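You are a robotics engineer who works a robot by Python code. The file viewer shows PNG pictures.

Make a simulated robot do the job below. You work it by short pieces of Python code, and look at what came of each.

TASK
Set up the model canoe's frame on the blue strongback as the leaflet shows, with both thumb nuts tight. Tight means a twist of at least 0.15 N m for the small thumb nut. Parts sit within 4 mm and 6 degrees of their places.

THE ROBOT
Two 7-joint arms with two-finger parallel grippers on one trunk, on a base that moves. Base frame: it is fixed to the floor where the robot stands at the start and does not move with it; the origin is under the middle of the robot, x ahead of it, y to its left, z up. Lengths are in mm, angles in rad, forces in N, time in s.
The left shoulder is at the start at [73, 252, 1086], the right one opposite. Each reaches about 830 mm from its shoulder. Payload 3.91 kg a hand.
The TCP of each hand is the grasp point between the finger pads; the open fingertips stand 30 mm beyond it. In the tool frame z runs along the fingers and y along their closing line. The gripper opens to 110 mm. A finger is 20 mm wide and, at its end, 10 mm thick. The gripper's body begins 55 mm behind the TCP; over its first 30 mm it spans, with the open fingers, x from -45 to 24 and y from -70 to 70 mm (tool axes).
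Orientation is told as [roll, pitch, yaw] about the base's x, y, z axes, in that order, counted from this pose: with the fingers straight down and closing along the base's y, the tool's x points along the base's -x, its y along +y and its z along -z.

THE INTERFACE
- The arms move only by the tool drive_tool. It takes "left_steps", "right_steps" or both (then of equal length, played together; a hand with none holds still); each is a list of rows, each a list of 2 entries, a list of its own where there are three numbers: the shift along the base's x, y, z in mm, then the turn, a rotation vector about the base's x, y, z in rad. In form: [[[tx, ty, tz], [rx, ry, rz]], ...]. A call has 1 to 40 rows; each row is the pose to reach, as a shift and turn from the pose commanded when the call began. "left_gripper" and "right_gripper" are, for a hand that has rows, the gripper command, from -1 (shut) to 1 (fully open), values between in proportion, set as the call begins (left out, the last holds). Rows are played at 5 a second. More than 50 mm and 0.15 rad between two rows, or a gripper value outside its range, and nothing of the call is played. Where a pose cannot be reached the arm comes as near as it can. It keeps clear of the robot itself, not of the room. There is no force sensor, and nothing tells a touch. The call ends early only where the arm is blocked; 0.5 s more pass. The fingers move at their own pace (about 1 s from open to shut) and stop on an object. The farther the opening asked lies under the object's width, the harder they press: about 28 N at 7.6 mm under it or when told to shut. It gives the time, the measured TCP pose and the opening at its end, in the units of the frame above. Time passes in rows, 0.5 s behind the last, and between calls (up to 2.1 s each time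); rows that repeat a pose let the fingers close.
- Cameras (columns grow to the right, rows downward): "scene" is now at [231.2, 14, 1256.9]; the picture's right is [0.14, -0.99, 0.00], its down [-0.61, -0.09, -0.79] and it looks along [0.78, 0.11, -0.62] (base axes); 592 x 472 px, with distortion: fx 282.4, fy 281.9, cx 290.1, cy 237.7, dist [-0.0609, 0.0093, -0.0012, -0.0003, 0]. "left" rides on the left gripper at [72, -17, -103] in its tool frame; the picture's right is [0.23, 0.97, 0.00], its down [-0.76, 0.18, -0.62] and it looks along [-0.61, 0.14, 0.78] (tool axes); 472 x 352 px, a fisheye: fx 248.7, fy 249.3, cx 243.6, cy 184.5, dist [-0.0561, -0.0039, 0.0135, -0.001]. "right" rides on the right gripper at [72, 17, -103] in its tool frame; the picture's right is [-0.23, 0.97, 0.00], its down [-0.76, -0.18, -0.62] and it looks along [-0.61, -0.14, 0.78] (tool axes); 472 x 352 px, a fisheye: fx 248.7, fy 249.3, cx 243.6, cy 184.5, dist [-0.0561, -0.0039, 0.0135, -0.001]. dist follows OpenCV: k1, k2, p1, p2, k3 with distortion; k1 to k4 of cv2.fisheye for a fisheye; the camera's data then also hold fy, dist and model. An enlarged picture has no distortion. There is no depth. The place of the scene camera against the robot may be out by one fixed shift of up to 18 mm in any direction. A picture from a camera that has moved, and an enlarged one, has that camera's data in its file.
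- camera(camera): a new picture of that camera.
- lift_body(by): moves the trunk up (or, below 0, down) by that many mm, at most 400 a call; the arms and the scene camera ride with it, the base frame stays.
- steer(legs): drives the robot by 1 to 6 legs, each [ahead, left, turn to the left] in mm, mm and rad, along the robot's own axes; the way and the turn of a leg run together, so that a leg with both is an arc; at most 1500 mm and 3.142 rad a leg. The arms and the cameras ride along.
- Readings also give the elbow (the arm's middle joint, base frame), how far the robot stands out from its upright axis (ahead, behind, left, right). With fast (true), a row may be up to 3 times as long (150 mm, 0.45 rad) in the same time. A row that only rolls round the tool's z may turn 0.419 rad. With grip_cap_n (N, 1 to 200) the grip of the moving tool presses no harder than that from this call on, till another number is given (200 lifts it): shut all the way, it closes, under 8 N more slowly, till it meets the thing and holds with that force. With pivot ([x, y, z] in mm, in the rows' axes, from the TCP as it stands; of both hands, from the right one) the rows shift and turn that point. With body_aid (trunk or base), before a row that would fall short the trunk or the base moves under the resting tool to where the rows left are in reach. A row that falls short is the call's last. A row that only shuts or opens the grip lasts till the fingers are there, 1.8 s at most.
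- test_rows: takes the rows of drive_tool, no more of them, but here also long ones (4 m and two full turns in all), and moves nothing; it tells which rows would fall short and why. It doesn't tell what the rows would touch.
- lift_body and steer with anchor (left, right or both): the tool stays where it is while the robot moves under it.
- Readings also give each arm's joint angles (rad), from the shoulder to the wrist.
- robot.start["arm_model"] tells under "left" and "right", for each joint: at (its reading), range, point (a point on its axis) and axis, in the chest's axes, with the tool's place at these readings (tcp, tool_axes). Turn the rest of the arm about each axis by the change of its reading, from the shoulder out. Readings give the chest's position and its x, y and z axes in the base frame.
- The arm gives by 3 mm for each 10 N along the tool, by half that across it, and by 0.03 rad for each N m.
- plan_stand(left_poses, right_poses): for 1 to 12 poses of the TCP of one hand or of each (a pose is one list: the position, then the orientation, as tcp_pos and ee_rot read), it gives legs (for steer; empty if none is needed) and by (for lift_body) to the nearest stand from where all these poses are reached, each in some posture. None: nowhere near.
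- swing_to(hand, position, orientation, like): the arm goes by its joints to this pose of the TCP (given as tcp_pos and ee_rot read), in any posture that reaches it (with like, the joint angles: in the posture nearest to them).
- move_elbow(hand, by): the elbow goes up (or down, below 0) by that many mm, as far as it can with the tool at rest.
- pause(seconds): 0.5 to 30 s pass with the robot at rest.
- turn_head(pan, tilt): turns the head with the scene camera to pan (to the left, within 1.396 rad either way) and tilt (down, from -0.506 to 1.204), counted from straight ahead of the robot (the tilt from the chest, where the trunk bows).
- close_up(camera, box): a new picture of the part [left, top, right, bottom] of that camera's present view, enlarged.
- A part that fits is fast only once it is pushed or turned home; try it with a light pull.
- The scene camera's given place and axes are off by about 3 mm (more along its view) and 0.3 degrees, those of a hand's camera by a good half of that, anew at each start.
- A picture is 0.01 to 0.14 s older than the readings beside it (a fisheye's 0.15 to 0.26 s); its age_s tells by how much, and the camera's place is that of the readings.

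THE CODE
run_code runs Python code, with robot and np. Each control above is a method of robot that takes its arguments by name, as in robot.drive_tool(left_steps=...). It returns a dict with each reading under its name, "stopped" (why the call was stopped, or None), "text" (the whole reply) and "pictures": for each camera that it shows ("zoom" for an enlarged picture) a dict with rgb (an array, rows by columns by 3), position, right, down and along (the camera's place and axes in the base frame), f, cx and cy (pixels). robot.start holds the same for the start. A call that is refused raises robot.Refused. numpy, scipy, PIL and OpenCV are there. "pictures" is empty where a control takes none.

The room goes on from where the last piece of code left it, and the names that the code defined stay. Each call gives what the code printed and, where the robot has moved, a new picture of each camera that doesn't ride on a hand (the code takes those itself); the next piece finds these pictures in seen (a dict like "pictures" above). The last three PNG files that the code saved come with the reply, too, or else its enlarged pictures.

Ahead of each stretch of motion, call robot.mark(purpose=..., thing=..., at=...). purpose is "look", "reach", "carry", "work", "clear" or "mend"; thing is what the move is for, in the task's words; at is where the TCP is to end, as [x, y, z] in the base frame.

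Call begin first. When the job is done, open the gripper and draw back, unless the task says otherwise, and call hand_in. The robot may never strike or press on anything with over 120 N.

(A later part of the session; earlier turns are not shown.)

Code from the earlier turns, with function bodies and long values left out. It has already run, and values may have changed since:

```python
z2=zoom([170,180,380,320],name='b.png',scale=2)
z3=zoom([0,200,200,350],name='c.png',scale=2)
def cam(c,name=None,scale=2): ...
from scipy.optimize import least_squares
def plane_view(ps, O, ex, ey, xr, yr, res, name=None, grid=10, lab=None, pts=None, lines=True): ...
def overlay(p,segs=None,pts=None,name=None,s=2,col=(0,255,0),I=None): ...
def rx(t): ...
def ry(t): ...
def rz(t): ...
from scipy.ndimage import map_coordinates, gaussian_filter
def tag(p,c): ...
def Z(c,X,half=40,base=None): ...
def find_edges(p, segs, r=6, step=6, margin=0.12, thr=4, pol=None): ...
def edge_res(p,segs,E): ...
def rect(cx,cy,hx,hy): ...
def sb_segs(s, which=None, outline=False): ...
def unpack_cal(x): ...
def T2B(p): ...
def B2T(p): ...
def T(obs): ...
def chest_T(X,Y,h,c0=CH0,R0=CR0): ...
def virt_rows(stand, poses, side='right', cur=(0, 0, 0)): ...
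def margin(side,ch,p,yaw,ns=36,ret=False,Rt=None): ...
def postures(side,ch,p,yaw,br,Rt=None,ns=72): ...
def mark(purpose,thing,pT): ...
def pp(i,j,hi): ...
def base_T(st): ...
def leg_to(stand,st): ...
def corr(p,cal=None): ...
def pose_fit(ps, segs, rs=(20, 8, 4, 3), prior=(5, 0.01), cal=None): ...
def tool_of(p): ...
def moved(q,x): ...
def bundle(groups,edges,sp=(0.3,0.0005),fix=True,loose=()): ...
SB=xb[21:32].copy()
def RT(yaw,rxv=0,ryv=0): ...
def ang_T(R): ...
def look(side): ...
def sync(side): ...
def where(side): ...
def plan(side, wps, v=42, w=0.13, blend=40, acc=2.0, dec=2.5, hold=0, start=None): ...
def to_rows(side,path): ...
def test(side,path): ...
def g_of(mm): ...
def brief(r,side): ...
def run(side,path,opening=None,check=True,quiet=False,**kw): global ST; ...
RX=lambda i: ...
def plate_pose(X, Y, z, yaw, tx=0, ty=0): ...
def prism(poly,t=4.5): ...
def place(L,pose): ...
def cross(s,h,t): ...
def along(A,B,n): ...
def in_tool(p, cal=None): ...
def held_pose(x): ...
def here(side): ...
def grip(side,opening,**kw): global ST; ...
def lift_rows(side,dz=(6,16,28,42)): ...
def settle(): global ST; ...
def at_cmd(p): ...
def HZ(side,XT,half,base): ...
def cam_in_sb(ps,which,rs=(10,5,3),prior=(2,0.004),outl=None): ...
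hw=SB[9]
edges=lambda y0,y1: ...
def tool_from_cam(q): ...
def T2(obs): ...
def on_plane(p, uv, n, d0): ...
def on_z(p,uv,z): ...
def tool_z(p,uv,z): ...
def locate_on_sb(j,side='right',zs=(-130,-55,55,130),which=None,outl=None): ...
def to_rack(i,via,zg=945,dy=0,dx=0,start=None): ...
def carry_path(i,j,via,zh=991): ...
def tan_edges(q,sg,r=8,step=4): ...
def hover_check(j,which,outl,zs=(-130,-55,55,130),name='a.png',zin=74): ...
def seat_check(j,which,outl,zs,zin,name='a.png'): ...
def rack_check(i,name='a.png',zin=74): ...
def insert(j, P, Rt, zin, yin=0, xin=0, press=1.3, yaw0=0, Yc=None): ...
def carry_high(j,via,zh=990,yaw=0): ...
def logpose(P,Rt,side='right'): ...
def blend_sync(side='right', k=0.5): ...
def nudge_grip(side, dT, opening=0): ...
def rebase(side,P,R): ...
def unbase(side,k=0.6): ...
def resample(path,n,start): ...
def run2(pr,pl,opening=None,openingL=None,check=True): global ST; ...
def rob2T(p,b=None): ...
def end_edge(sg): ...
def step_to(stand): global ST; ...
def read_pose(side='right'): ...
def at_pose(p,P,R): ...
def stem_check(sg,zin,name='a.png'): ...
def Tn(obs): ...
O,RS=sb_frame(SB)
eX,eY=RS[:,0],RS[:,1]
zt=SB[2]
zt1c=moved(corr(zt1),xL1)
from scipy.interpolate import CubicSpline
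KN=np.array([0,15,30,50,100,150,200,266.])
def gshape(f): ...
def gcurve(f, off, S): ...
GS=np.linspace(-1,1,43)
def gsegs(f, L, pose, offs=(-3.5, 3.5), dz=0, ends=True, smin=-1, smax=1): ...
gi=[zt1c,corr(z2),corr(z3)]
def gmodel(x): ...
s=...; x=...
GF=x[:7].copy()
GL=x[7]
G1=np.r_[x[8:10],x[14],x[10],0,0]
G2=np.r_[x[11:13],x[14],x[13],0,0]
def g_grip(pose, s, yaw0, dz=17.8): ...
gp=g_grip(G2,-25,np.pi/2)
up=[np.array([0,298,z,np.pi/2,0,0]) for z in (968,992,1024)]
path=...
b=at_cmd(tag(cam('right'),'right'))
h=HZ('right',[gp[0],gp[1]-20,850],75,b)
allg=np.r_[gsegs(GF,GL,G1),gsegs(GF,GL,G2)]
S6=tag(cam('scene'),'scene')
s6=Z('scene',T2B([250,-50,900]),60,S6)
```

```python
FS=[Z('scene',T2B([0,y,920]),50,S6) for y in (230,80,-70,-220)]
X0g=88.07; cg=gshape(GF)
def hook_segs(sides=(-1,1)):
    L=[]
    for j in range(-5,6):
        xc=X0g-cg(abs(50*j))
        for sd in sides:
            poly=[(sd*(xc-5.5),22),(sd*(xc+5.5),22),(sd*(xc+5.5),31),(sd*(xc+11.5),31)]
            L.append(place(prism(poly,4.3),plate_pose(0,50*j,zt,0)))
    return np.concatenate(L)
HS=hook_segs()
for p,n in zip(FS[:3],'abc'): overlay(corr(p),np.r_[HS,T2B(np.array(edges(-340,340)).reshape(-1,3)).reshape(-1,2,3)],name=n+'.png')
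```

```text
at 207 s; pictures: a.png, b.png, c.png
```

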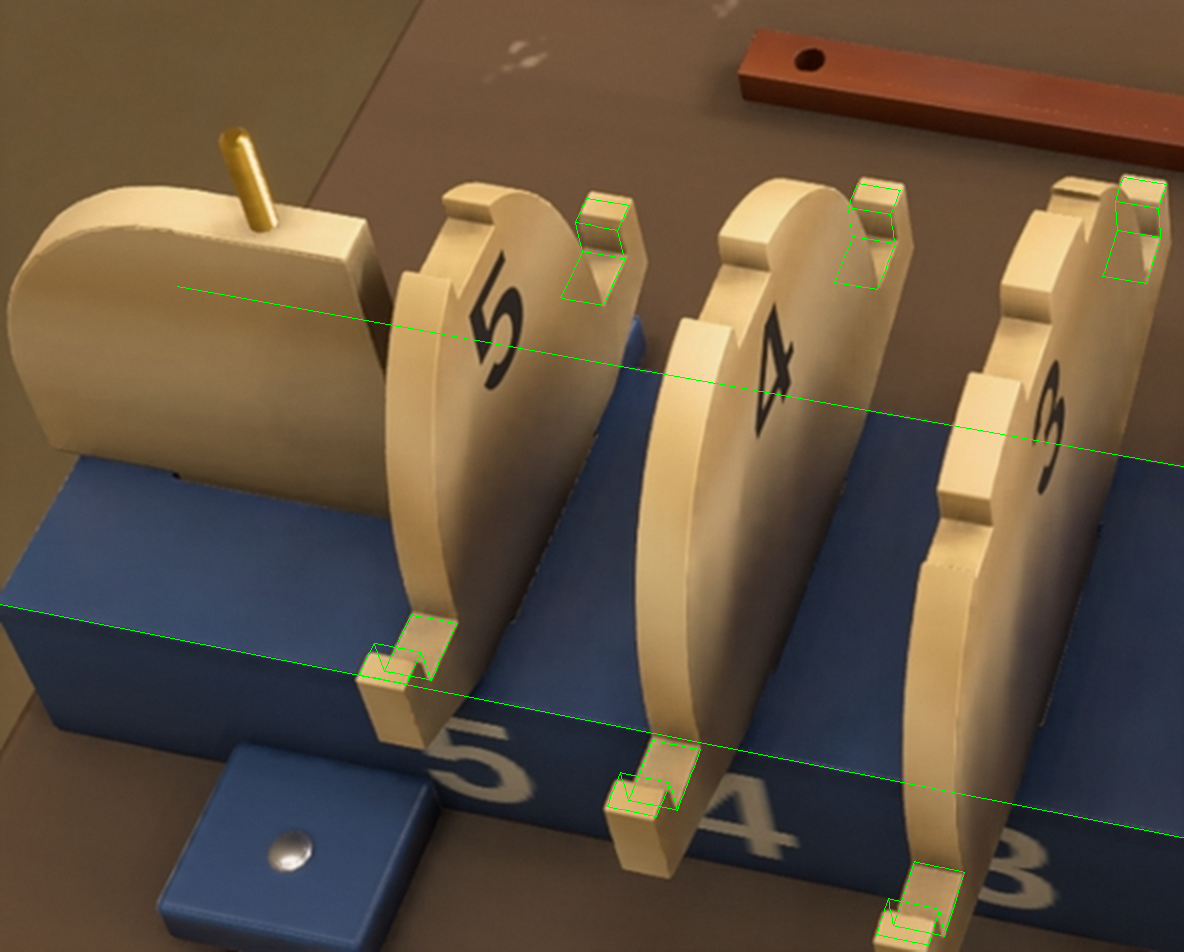

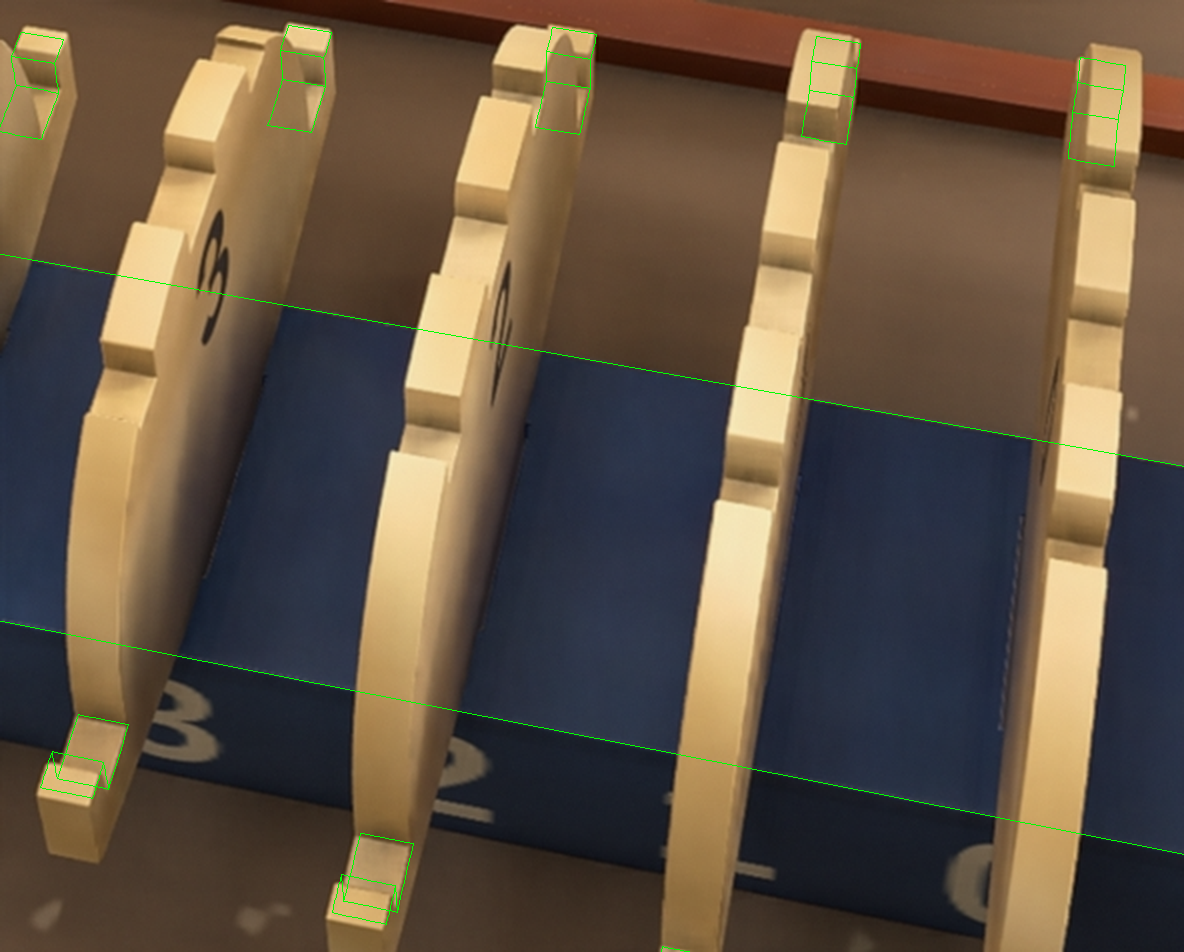

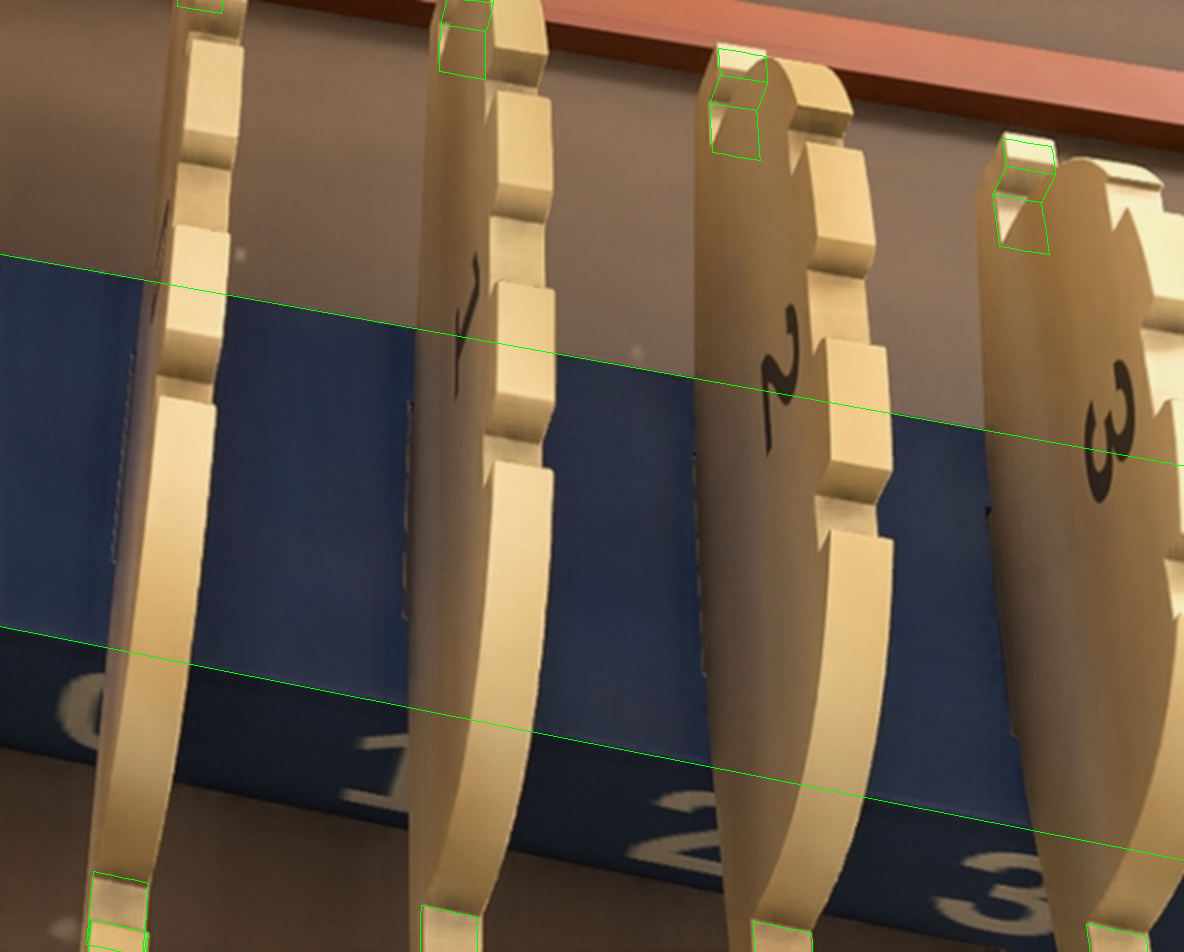

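```python
grip('right',0); Pg,Rg=read_pose(); print('read at grip',B2T(Pg),(ang_T(Rg)-[gp[3],0,0])*1000)
GT=np.array([X0g,0,zt+36,0,0,0]); tp=g_grip(GT,-25,np.pi/2); print(tp)
mark('carry','gunwale',tp[:3])
up=lift_rows('right',(5,14,28))
hv=tp+[1.0,0,14,0,0,0]
path=up+plan('right',[[gp[0],gp[1],935,gp[3]],[tp[0]+45,tp[1],968,tp[3]],[tp[0]+4,tp[1],960,tp[3]],hv],blend=[30,30,8],start=up[-1],v=32,acc=0,dec=5)
print(np.array(path)[:,:4])
run('right',path); settle()
S7=tag(cam('scene'),'scene'); FS=[Z('scene',T2B([50,y,925]),50,S7) for y in (230,90,-90,-230)]
GH=GT+[1.0,0,14,0,0,0]
overlay(corr(FS[0]),gsegs(GF,GL,GH),name='a.png'); overlay(corr(FS[3]),gsegs(GF,GL,GH),name='b.png')
b=at_cmd(tag(cam('right'),'right')); h=HZ('right',[80,-55,920],85,b); I=overlay(corr(h),gsegs(GF,GL,GH)); overlay(corr(h),hook_segs((1,)),I=I,col=(255,255,0),name='c.png')
```

```text
t 207.8 stopped None | tcp [253.26 -51.3  871.1 ] open 6.7 | q [ 1.38  0.57 -1.45  0.9   1.38 -1.31 -0.66] elbow [  21. -243. 1145.] chest z 1251.9
read at grip [252.04 -52.26 871.38] [ 2.26  3.21 -2.56]
[ 86.52 -25.   937.73   1.45   0.     0.  ]
[[252.02 -51.76 876.18   1.44]
 [252.02 -51.76 885.18   1.44]
 [252.02 -51.76 899.18   1.44]
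 [245.19 -50.24 929.08   1.44]
 [219.06 -44.44 944.03   1.45]
 [189.51 -37.88 952.12   1.45]
 [159.96 -31.32 960.21   1.45]
 [132.67 -26.47 965.11   1.45]
 [110.89 -25.   963.98   1.45]
 [ 95.58 -25.   960.73   1.45]
 [ 88.72 -25.   954.62   1.45]
 [ 87.52 -25.   951.73   1.45]]
t 210.5 stopped None | tcp [ 86.78 -26.31 952.  ] open 6.7 | q [ 1.45  0.83 -1.49  1.81  1.34 -1.48 -0.03] elbow [  14. -325. 1176.] chest z 1251.4
at 211 s; pictures: scene, a.png, b.png, c.png
```

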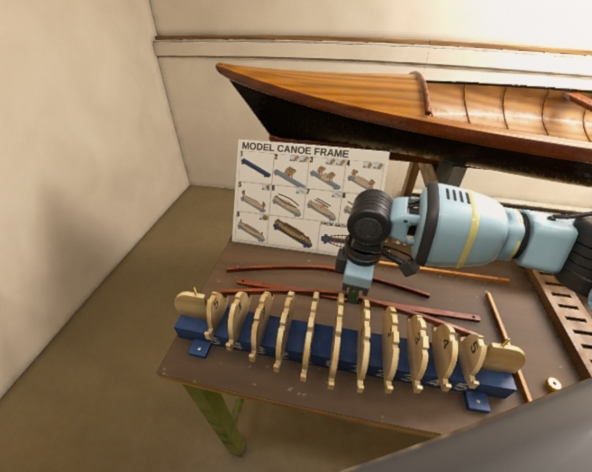

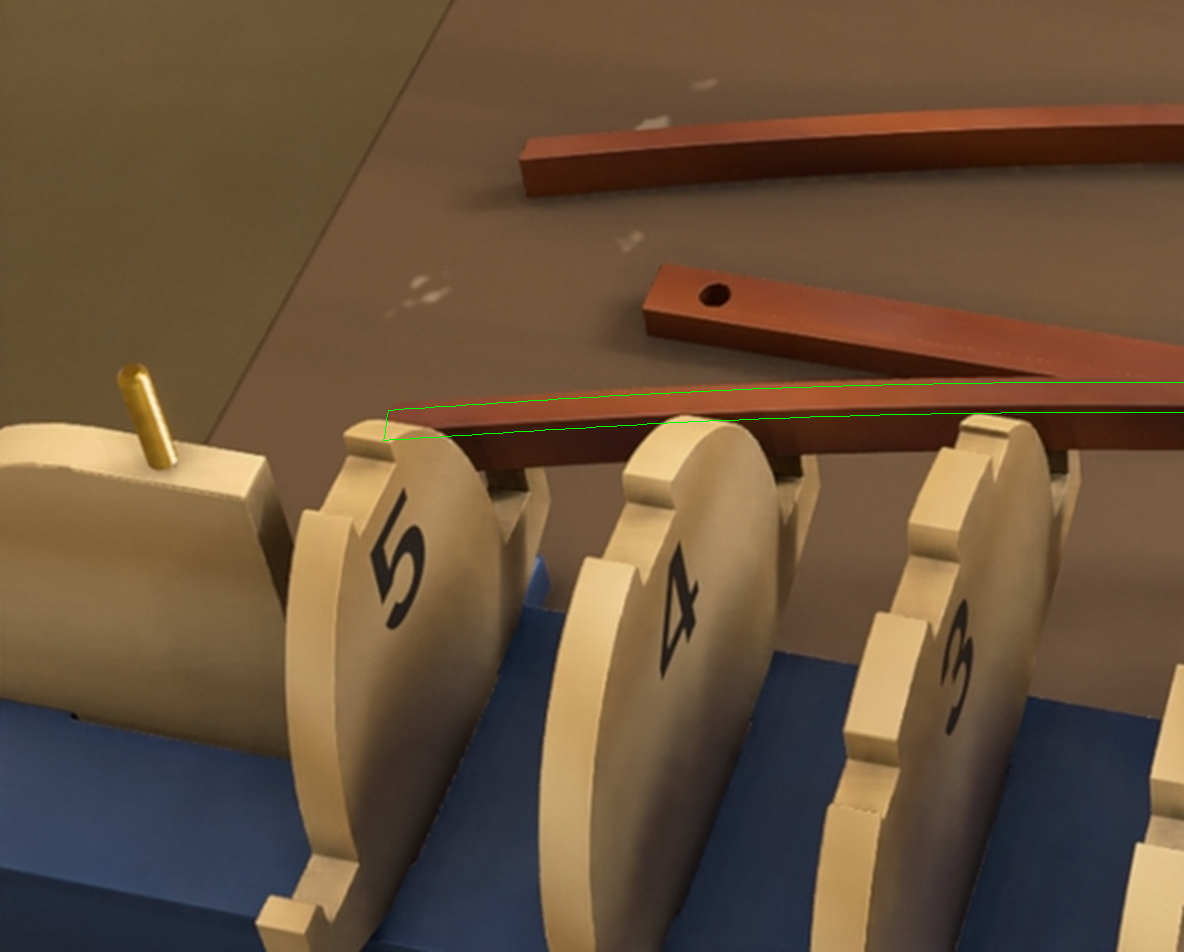

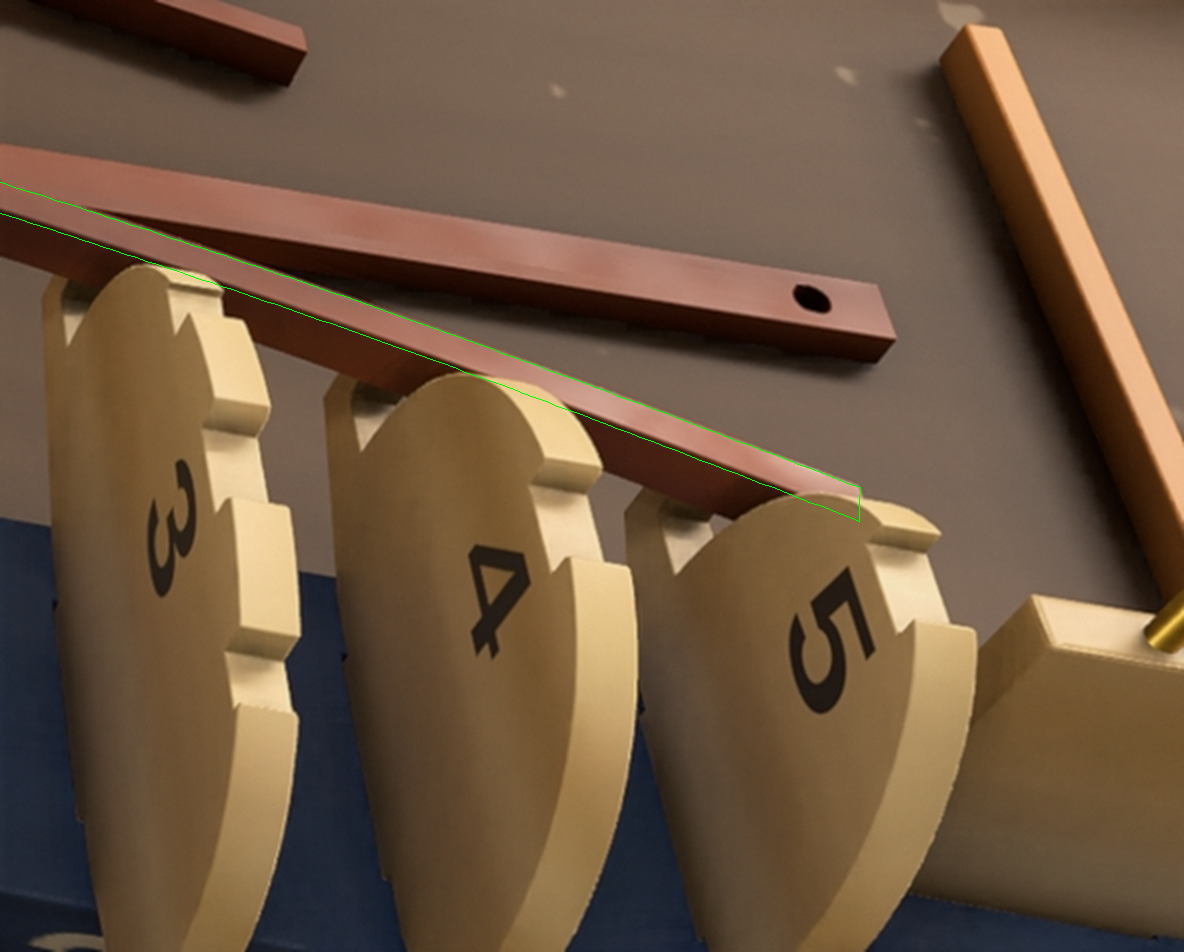

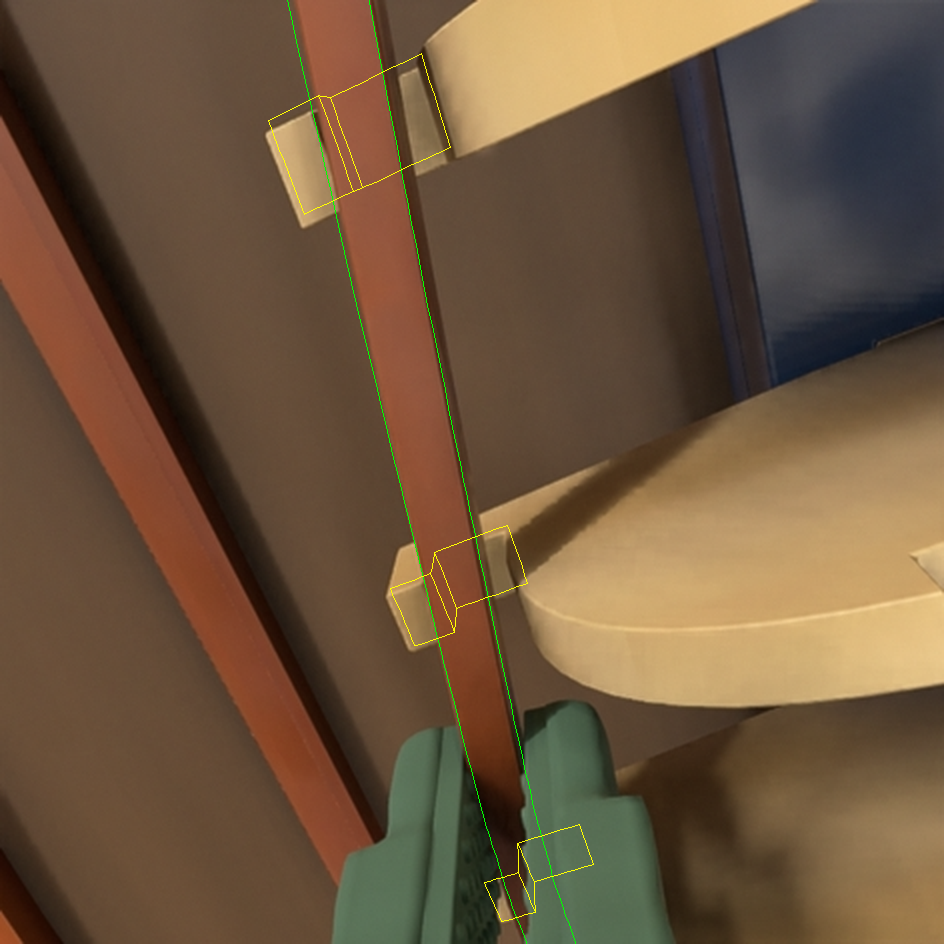

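```python
def fit_model(imgs,model,x0,sig,rs=(6,3,2),show=True,k=0.5):
    x=np.array(x0,float); sig=np.array(sig,float)
    for p in imgs:
        if 'g' not in p: p['g']=gaussian_filter(p['rgb'].astype(np.float32),(0.6,0.6,0))
    for r in rs:
        Es=[find_edges(p,model(x),r=r,step=5,margin=0.2) for p in imgs]
        s=least_squares(lambda x:np.concatenate([(x-x0)/sig*3]+[edge_res(p,model(x),E)/k for p,E in zip(imgs,Es)]),x,loss='soft_l1',x_scale=sig); x=s.x
    if show: print('fit',x[:3],'mrad',(x[3:]-np.array(x0)[3:])*1000,'res',round(float(np.median(np.abs(s.fun))*k),2),len(s.fun))
    return x
FSc=[corr(p) for p in FS]
gm=lambda x:np.r_[gsegs(GF,GL,x,offs=(3.45,),smax=-0.25),gsegs(GF,GL,x,offs=(3.45,),smin=0.1,ends=False),gsegs(GF,GL,x,offs=(-3.45,),smin=0.1,smax=0.85,ends=False),gsegs(GF,GL,x,offs=(-3.45,),smin=-0.85,smax=-0.25,ends=False)]
xg=fit_model(FSc,gm,GH,[2,2,0.3,0.01,0.001,0.002])
Ph,Rh=read_pose(); print('read',B2T(Ph),(ang_T(Rh)-[tp[3],0,0])*1000)
overlay(FSc[0],gsegs(GF,GL,xg),name='a.png'); overlay(FSc[3],gsegs(GF,GL,xg),name='b.png')
```

```text
fit [ 90.34   0.22 933.85] mrad [-2.16  0.09 -0.27] res 0.4 491
read [ 86.95 -26.46 952.29] [ 2.59 -1.87 -1.14]
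at 211 s; pictures: a.png, b.png
```

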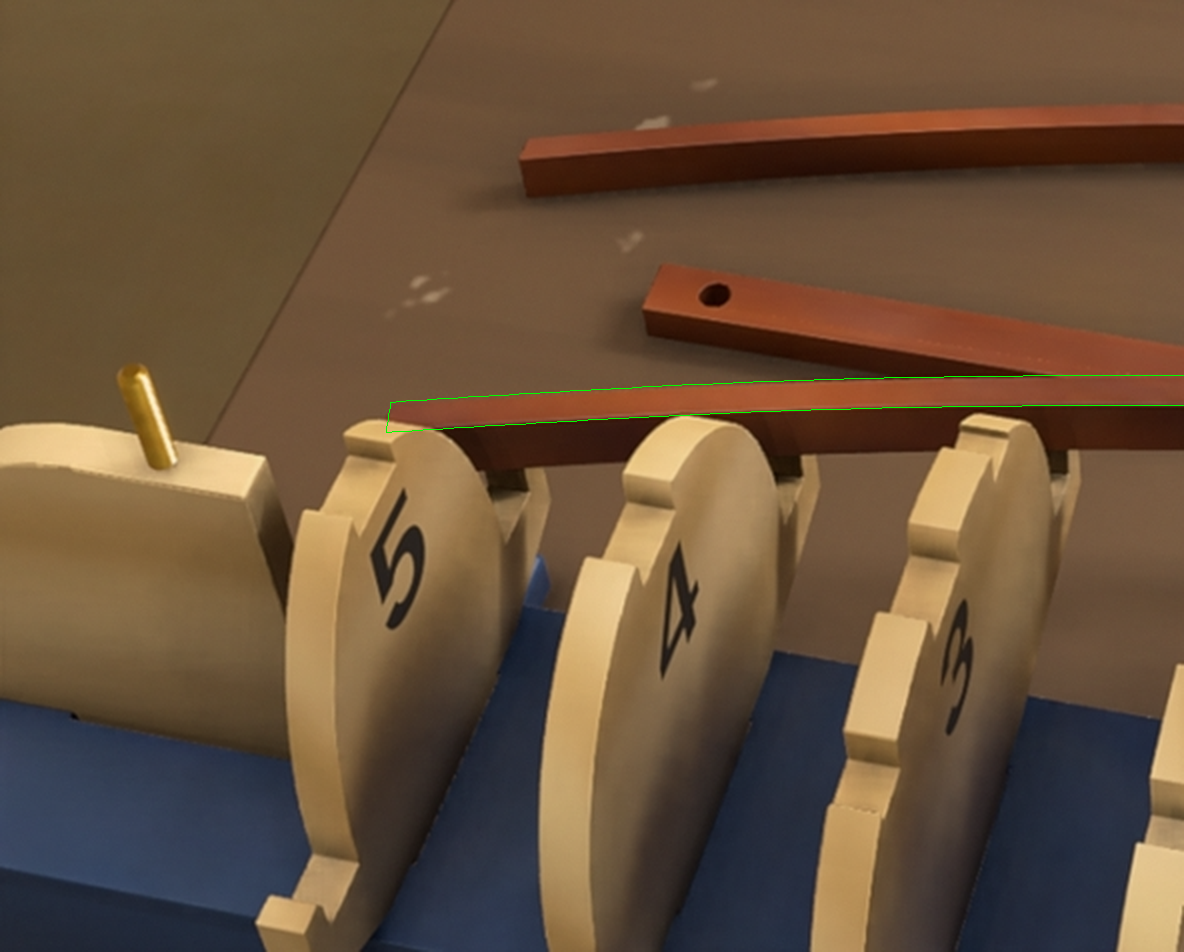

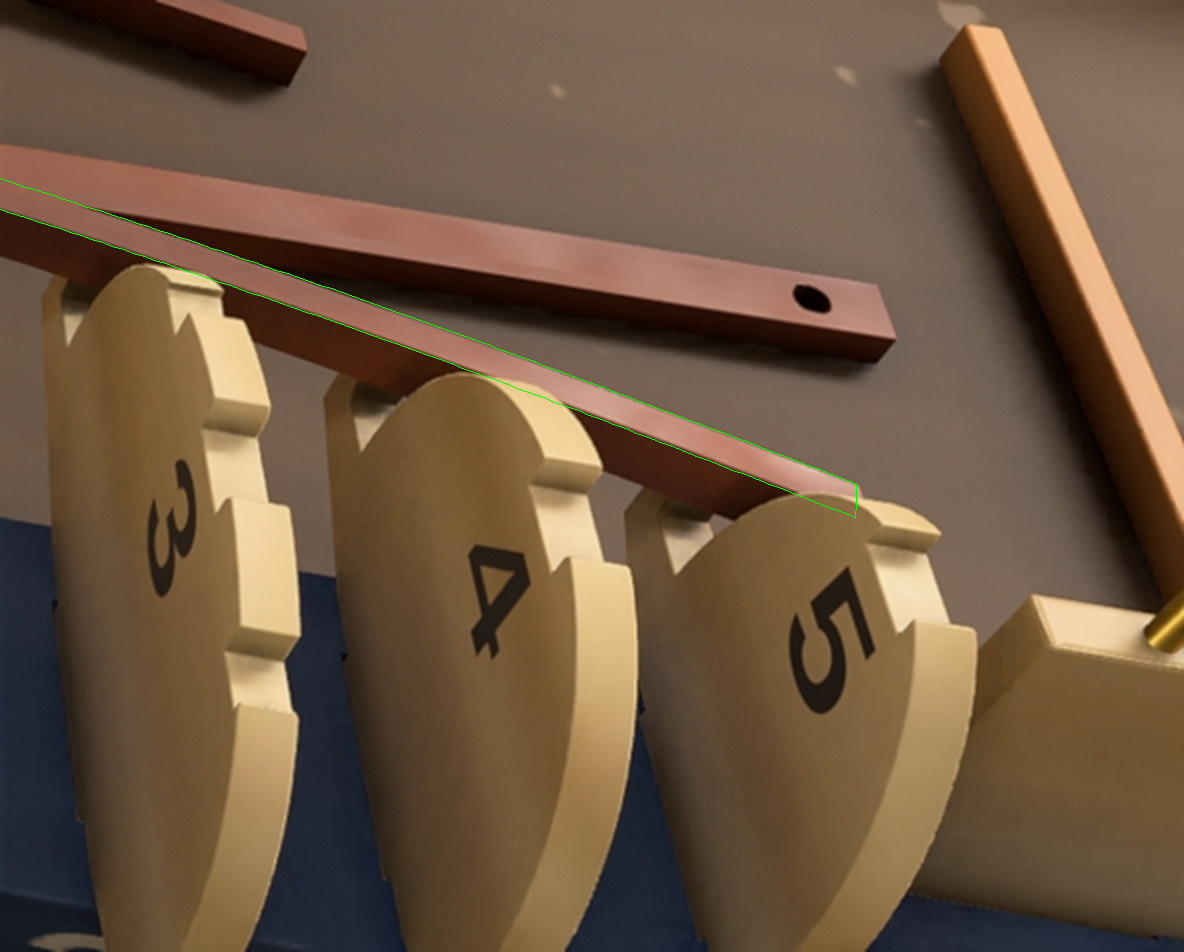

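```python
FN=[Z('scene',T2B([-40,y,890]),50,S7) for y in (250,100,-100,-250)]
def gaps(sx,js,m=14): return [[[sx*hw,50*j+m,zt],[sx*hw,50*j+50-m,zt]] for j in js]
TB=lambda L:T2B(np.array(L,float).reshape(-1,3)).reshape(-1,2,3)
sb_vis=TB(gaps(-1,range(-3,4),16)+gaps(1,range(-2,3),17)+[[[-hw,275,zt],[-hw,338,zt]],[[-hw,-275,zt],[-hw,-338,zt]],[[-hw,SB[10],zt],[-12,SB[10],zt]],[[-hw,-SB[10],zt],[-12,-SB[10],zt]]])
xs,_,e=pose_fit(FN+FS[1:3],sb_vis,rs=(5,3,2),prior=(0.5,0.0005)); print('scene shift',xs[:3]@RS,xs[3:]@RS*1000,e)
P0,R0_=read_pose()
hh=[at_pose(Z('right',T2B([x,y,915]),45,b),P0,R0_) for x,y in ((78,-100),(83,-55),(40,-80))]
plane_view([corr(p) for p in hh[:2]],T2B([0,0,zt+31]),-eY,eX,(35,125),(55,105),0.1,'a.png',grid=5,lines=False)
plane_view([corr(p) for p in hh[:2]],T2B([0,0,933.9]),-eY,eX,(35,125),(55,105),0.1,'b.png',grid=5,lines=False)
overlay(moved(corr(FS[1]),xs),gsegs(GF,GL,GH),name='c.png')
xx=fit_model([corr(p) for p in hh[:2]],lambda x:gsegs(GF,GL,x,offs=(-3.45,3.45),smin=-0.45,smax=-0.14,ends=False),GH,[2,0.1,0.1,0.01,0.0001,0.0001],rs=(8,4,3))
```

```text
scene shift [-0.12 -0.04 -0.06] [ 0.11 -0.12 -0.34] 0.18572740110160516
fit [ 90.51  -0.   928.29] mrad [-10.06   0.     0.  ] res 0.13 359
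at 211 s; pictures: a.png, b.png, c.png
```

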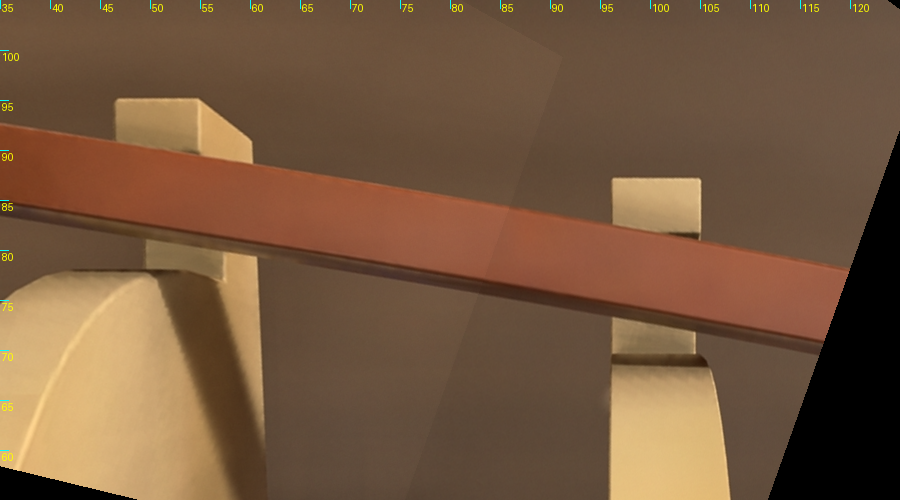

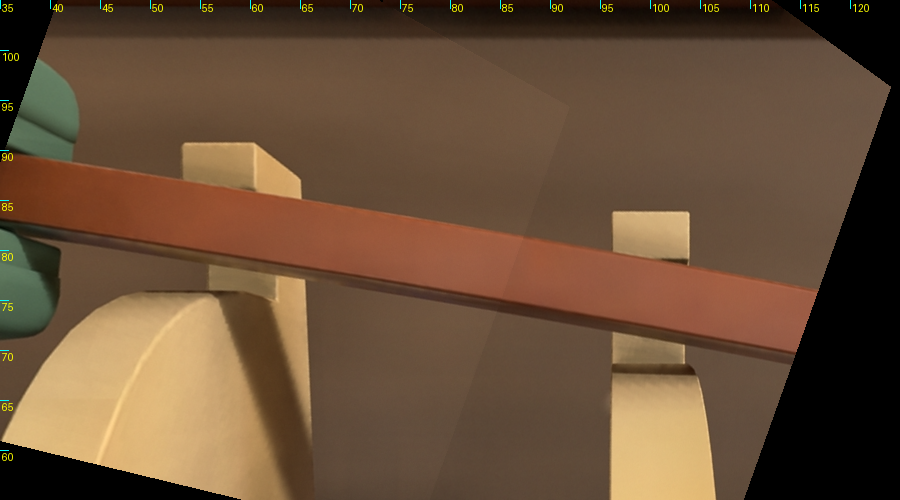

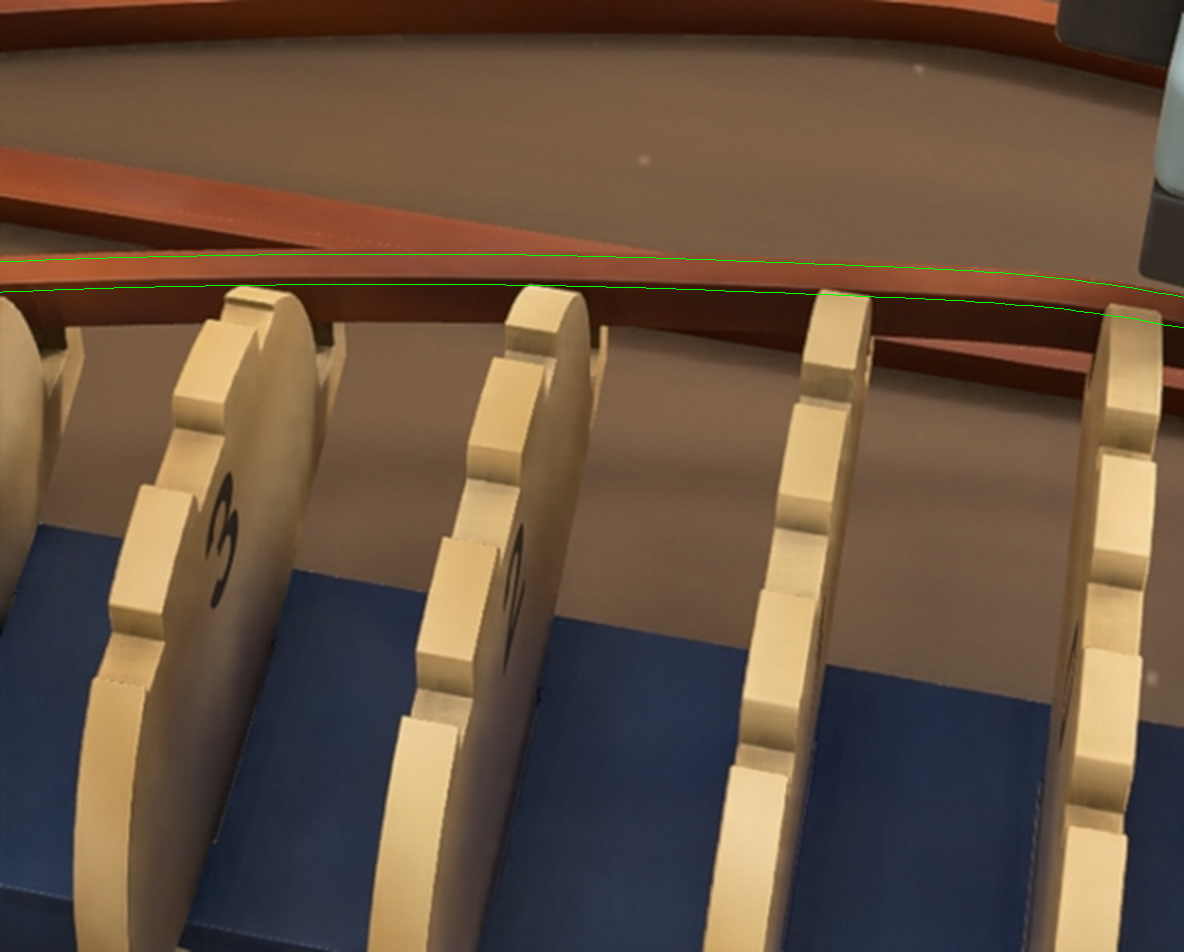

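```python
def joint_fit(sc,sc_model,hd,hd_model,hd_fixed,x0,sig,hsig=(0.6,0.002),rs=(6,3,2,2),wk=(1.5,1.5)):
    # sc: corrected scene pictures; hd: raw hand pictures at the read pose; hd_fixed: fixed edges seen by the hand camera
    x0=np.array(x0,float); sg=np.r_[sig,[hsig[0]]*3,[hsig[1]]*3]; z=np.r_[x0,np.zeros(6)]; n=len(x0); z0=z.copy()
    for p in sc+hd:
        if 'g' not in p: p['g']=gaussian_filter(p['rgb'].astype(np.float32),(0.6,0.6,0))
    hm=lambda z:(np.r_[hd_model(z[:n]),hd_fixed] if hd_fixed is not None else hd_model(z[:n]))
    for r in rs:
        Es=[find_edges(p,sc_model(z[:n]),r=r,step=6,margin=0.2) for p in sc]
        Eh=[find_edges(moved(corr(p),z[n:]),hm(z),r=2*r,step=12,margin=0.2) for p in hd]
        def f(z): return np.concatenate([(z-z0)/sg]+[edge_res(p,sc_model(z[:n]),E)/wk[0] for p,E in zip(sc,Es)]+[edge_res(moved(corr(p),z[n:]),hm(z),E)/(2*wk[1]) for p,E in zip(hd,Eh)])
        def fr(z):
            v=f(z); k=len(z); v[k:]=np.arcsinh(v[k:]*4)/4; return v
        s=least_squares(fr,z,x_scale=sg); z=s.x
    C=np.linalg.inv(s.jac.T@s.jac); sd=np.sqrt(np.diag(C))
    print('part',z[:3],'mrad',(z[3:n]-x0[3:])*1000,'+-',sd[:3],sd[3:n]*1000)
    print('hand cam',z[n:n+3]@RS,z[n+3:]@RS*1000,'| res px scene',np.median(np.abs(np.concatenate([edge_res(p,sc_model(z[:n]),E) for p,E in zip(sc,Es)]))).round(2),'hand',np.median(np.abs(np.concatenate([edge_res(moved(corr(p),z[n:]),hm(z),E) for p,E in zip(hd,Eh)]))).round(2))
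    return z[:n],z[n:]
FSc=[moved(corr(p),xs) for p in FS]
hfix=TB([[[hw,-94,zt],[hw,-62,zt]]])
xg,xh=joint_fit(FSc,gm,hh,lambda x:gsegs(GF,GL,x,offs=(-3.45,3.45),smin=-0.48,smax=-0.14,ends=False),hfix,GH+[0,0,0.5,0,-0.004,0],[2,2,0.8,0.015,0.004,0.005])
print(xg)
for s_ in (-250,-100,0,100,250):
    p=gcurve(GF,0,np.array([float(s_)]))[0]; q=rx(xg[4])@ry(xg[5])@rz(xg[3])@[p[0],p[1],0]+xg[:3]; print(s_,'off target',(q-[X0g+p[0],p[1],zt+36]))
overlay(moved(corr(hh[2]),xh),np.r_[hfix,gsegs(GF,GL,xg)],name='a.png'); overlay(moved(corr(hh[0]),xh),np.r_[hook_segs((1,)),gsegs(GF,GL,xg)],name='b.png')
```

```text
part [ 90.26  -0.14 933.81] mrad [-5.94  0.51 -0.54] +- [0.29 0.47 0.37] [2.07 2.8  3.68]
hand cam [ 0.52 -0.08  0.55] [-0.03 -0.97  0.32] | res px scene 0.38 hand 1.15
[ 90.26  -0.14 933.81  -0.01  -0.    -0.  ]
-250 off target [ 0.71  0.15 14.73]
-100 off target [ 1.6  -0.06 14.22]
0 off target [ 2.19 -0.14 13.88]
100 off target [ 2.79 -0.07 13.52]
250 off target [ 3.68  0.14 12.98]
at 211 s; pictures: a.png, b.png
```

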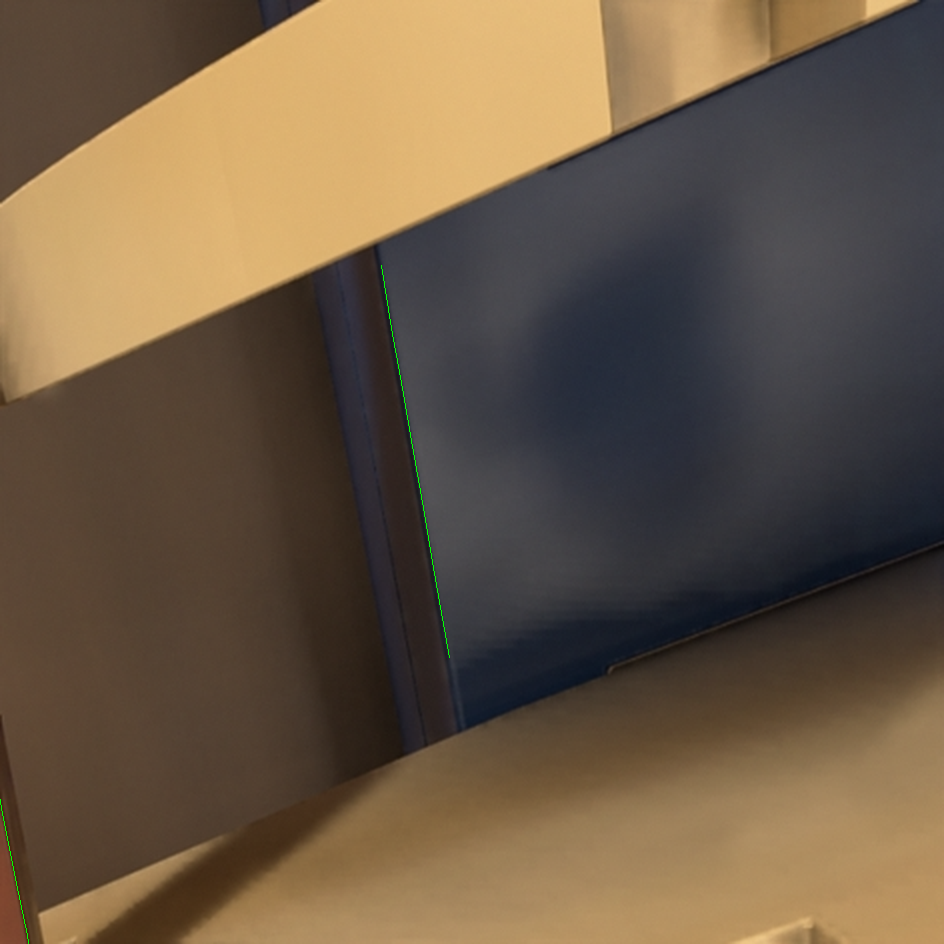

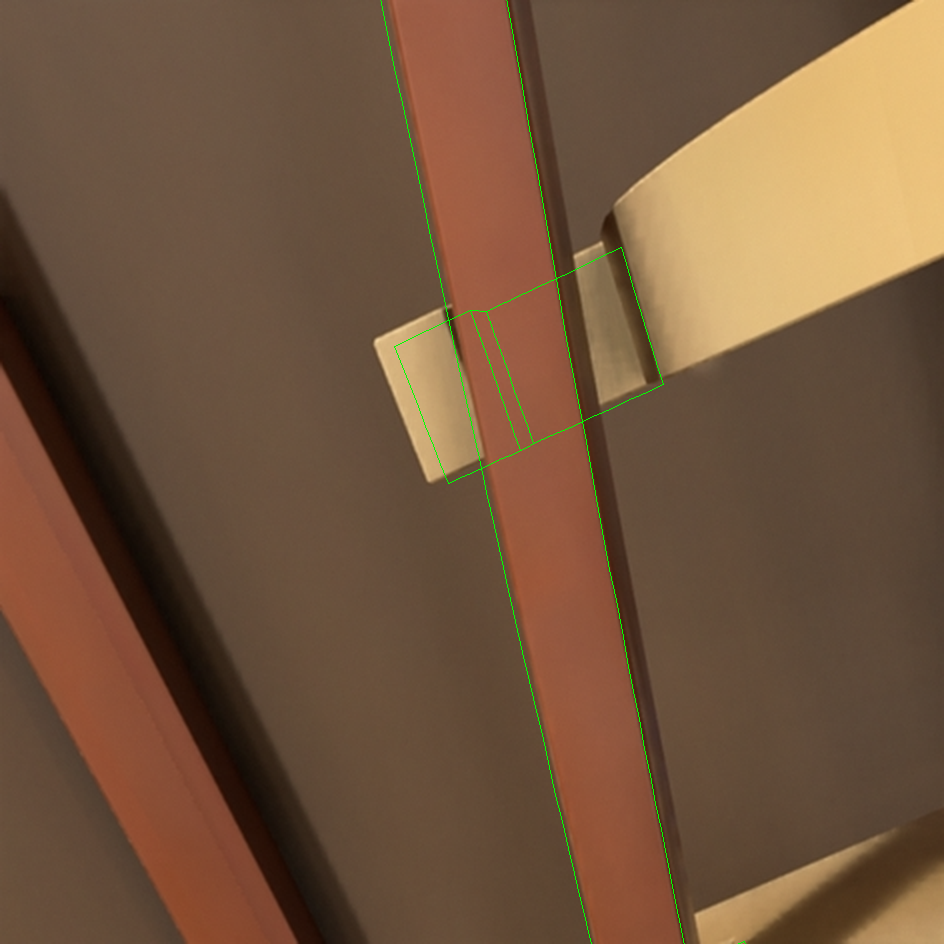

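```python
s=here('right'); c=s+[-1.9,0,0,0.006,0.004,0]
rows=[c+[0,0,dz,0,0,0] for dz in (-0.5,-2,-5,-9,-13,-15)]
run('right',rows); settle()
def frame_views(X,ys,z=925):
    S=tag(cam('scene'),'scene'); return [Z('scene',T2B([X,y,z]),50,S) for y in ys]
FS=frame_views(50,(230,90,-90,-230)); FSc=[moved(corr(p),xs) for p in FS]
xg=fit_model(FSc,gm,GT,[2,2,0.3,0.01,0.001,0.002])
overlay(FSc[0],gsegs(GF,GL,GT),name='a.png'); overlay(FSc[3],gsegs(GF,GL,GT),name='b.png')
P0,R0_=read_pose(); b=tag(cam('right'),'right'); h=at_pose(Z('right',T2B([80,-55,920]),85,b),P0,R0_); I=overlay(corr(h),gsegs(GF,GL,GT),name='c.png')
```

```text
t 212.5 stopped None | tcp [ 86.09 -24.84 938.5 ] open 6.7 | q [ 1.42  0.83 -1.49  1.8   1.32 -1.46 -0.04] elbow [  13. -324. 1167.] chest z 1251.5
fit [ 88.34   1.35 919.87] mrad [-2.87  0.03  0.78] res 0.41 386
at 213 s; pictures: scene, a.png, b.png, c.png
```

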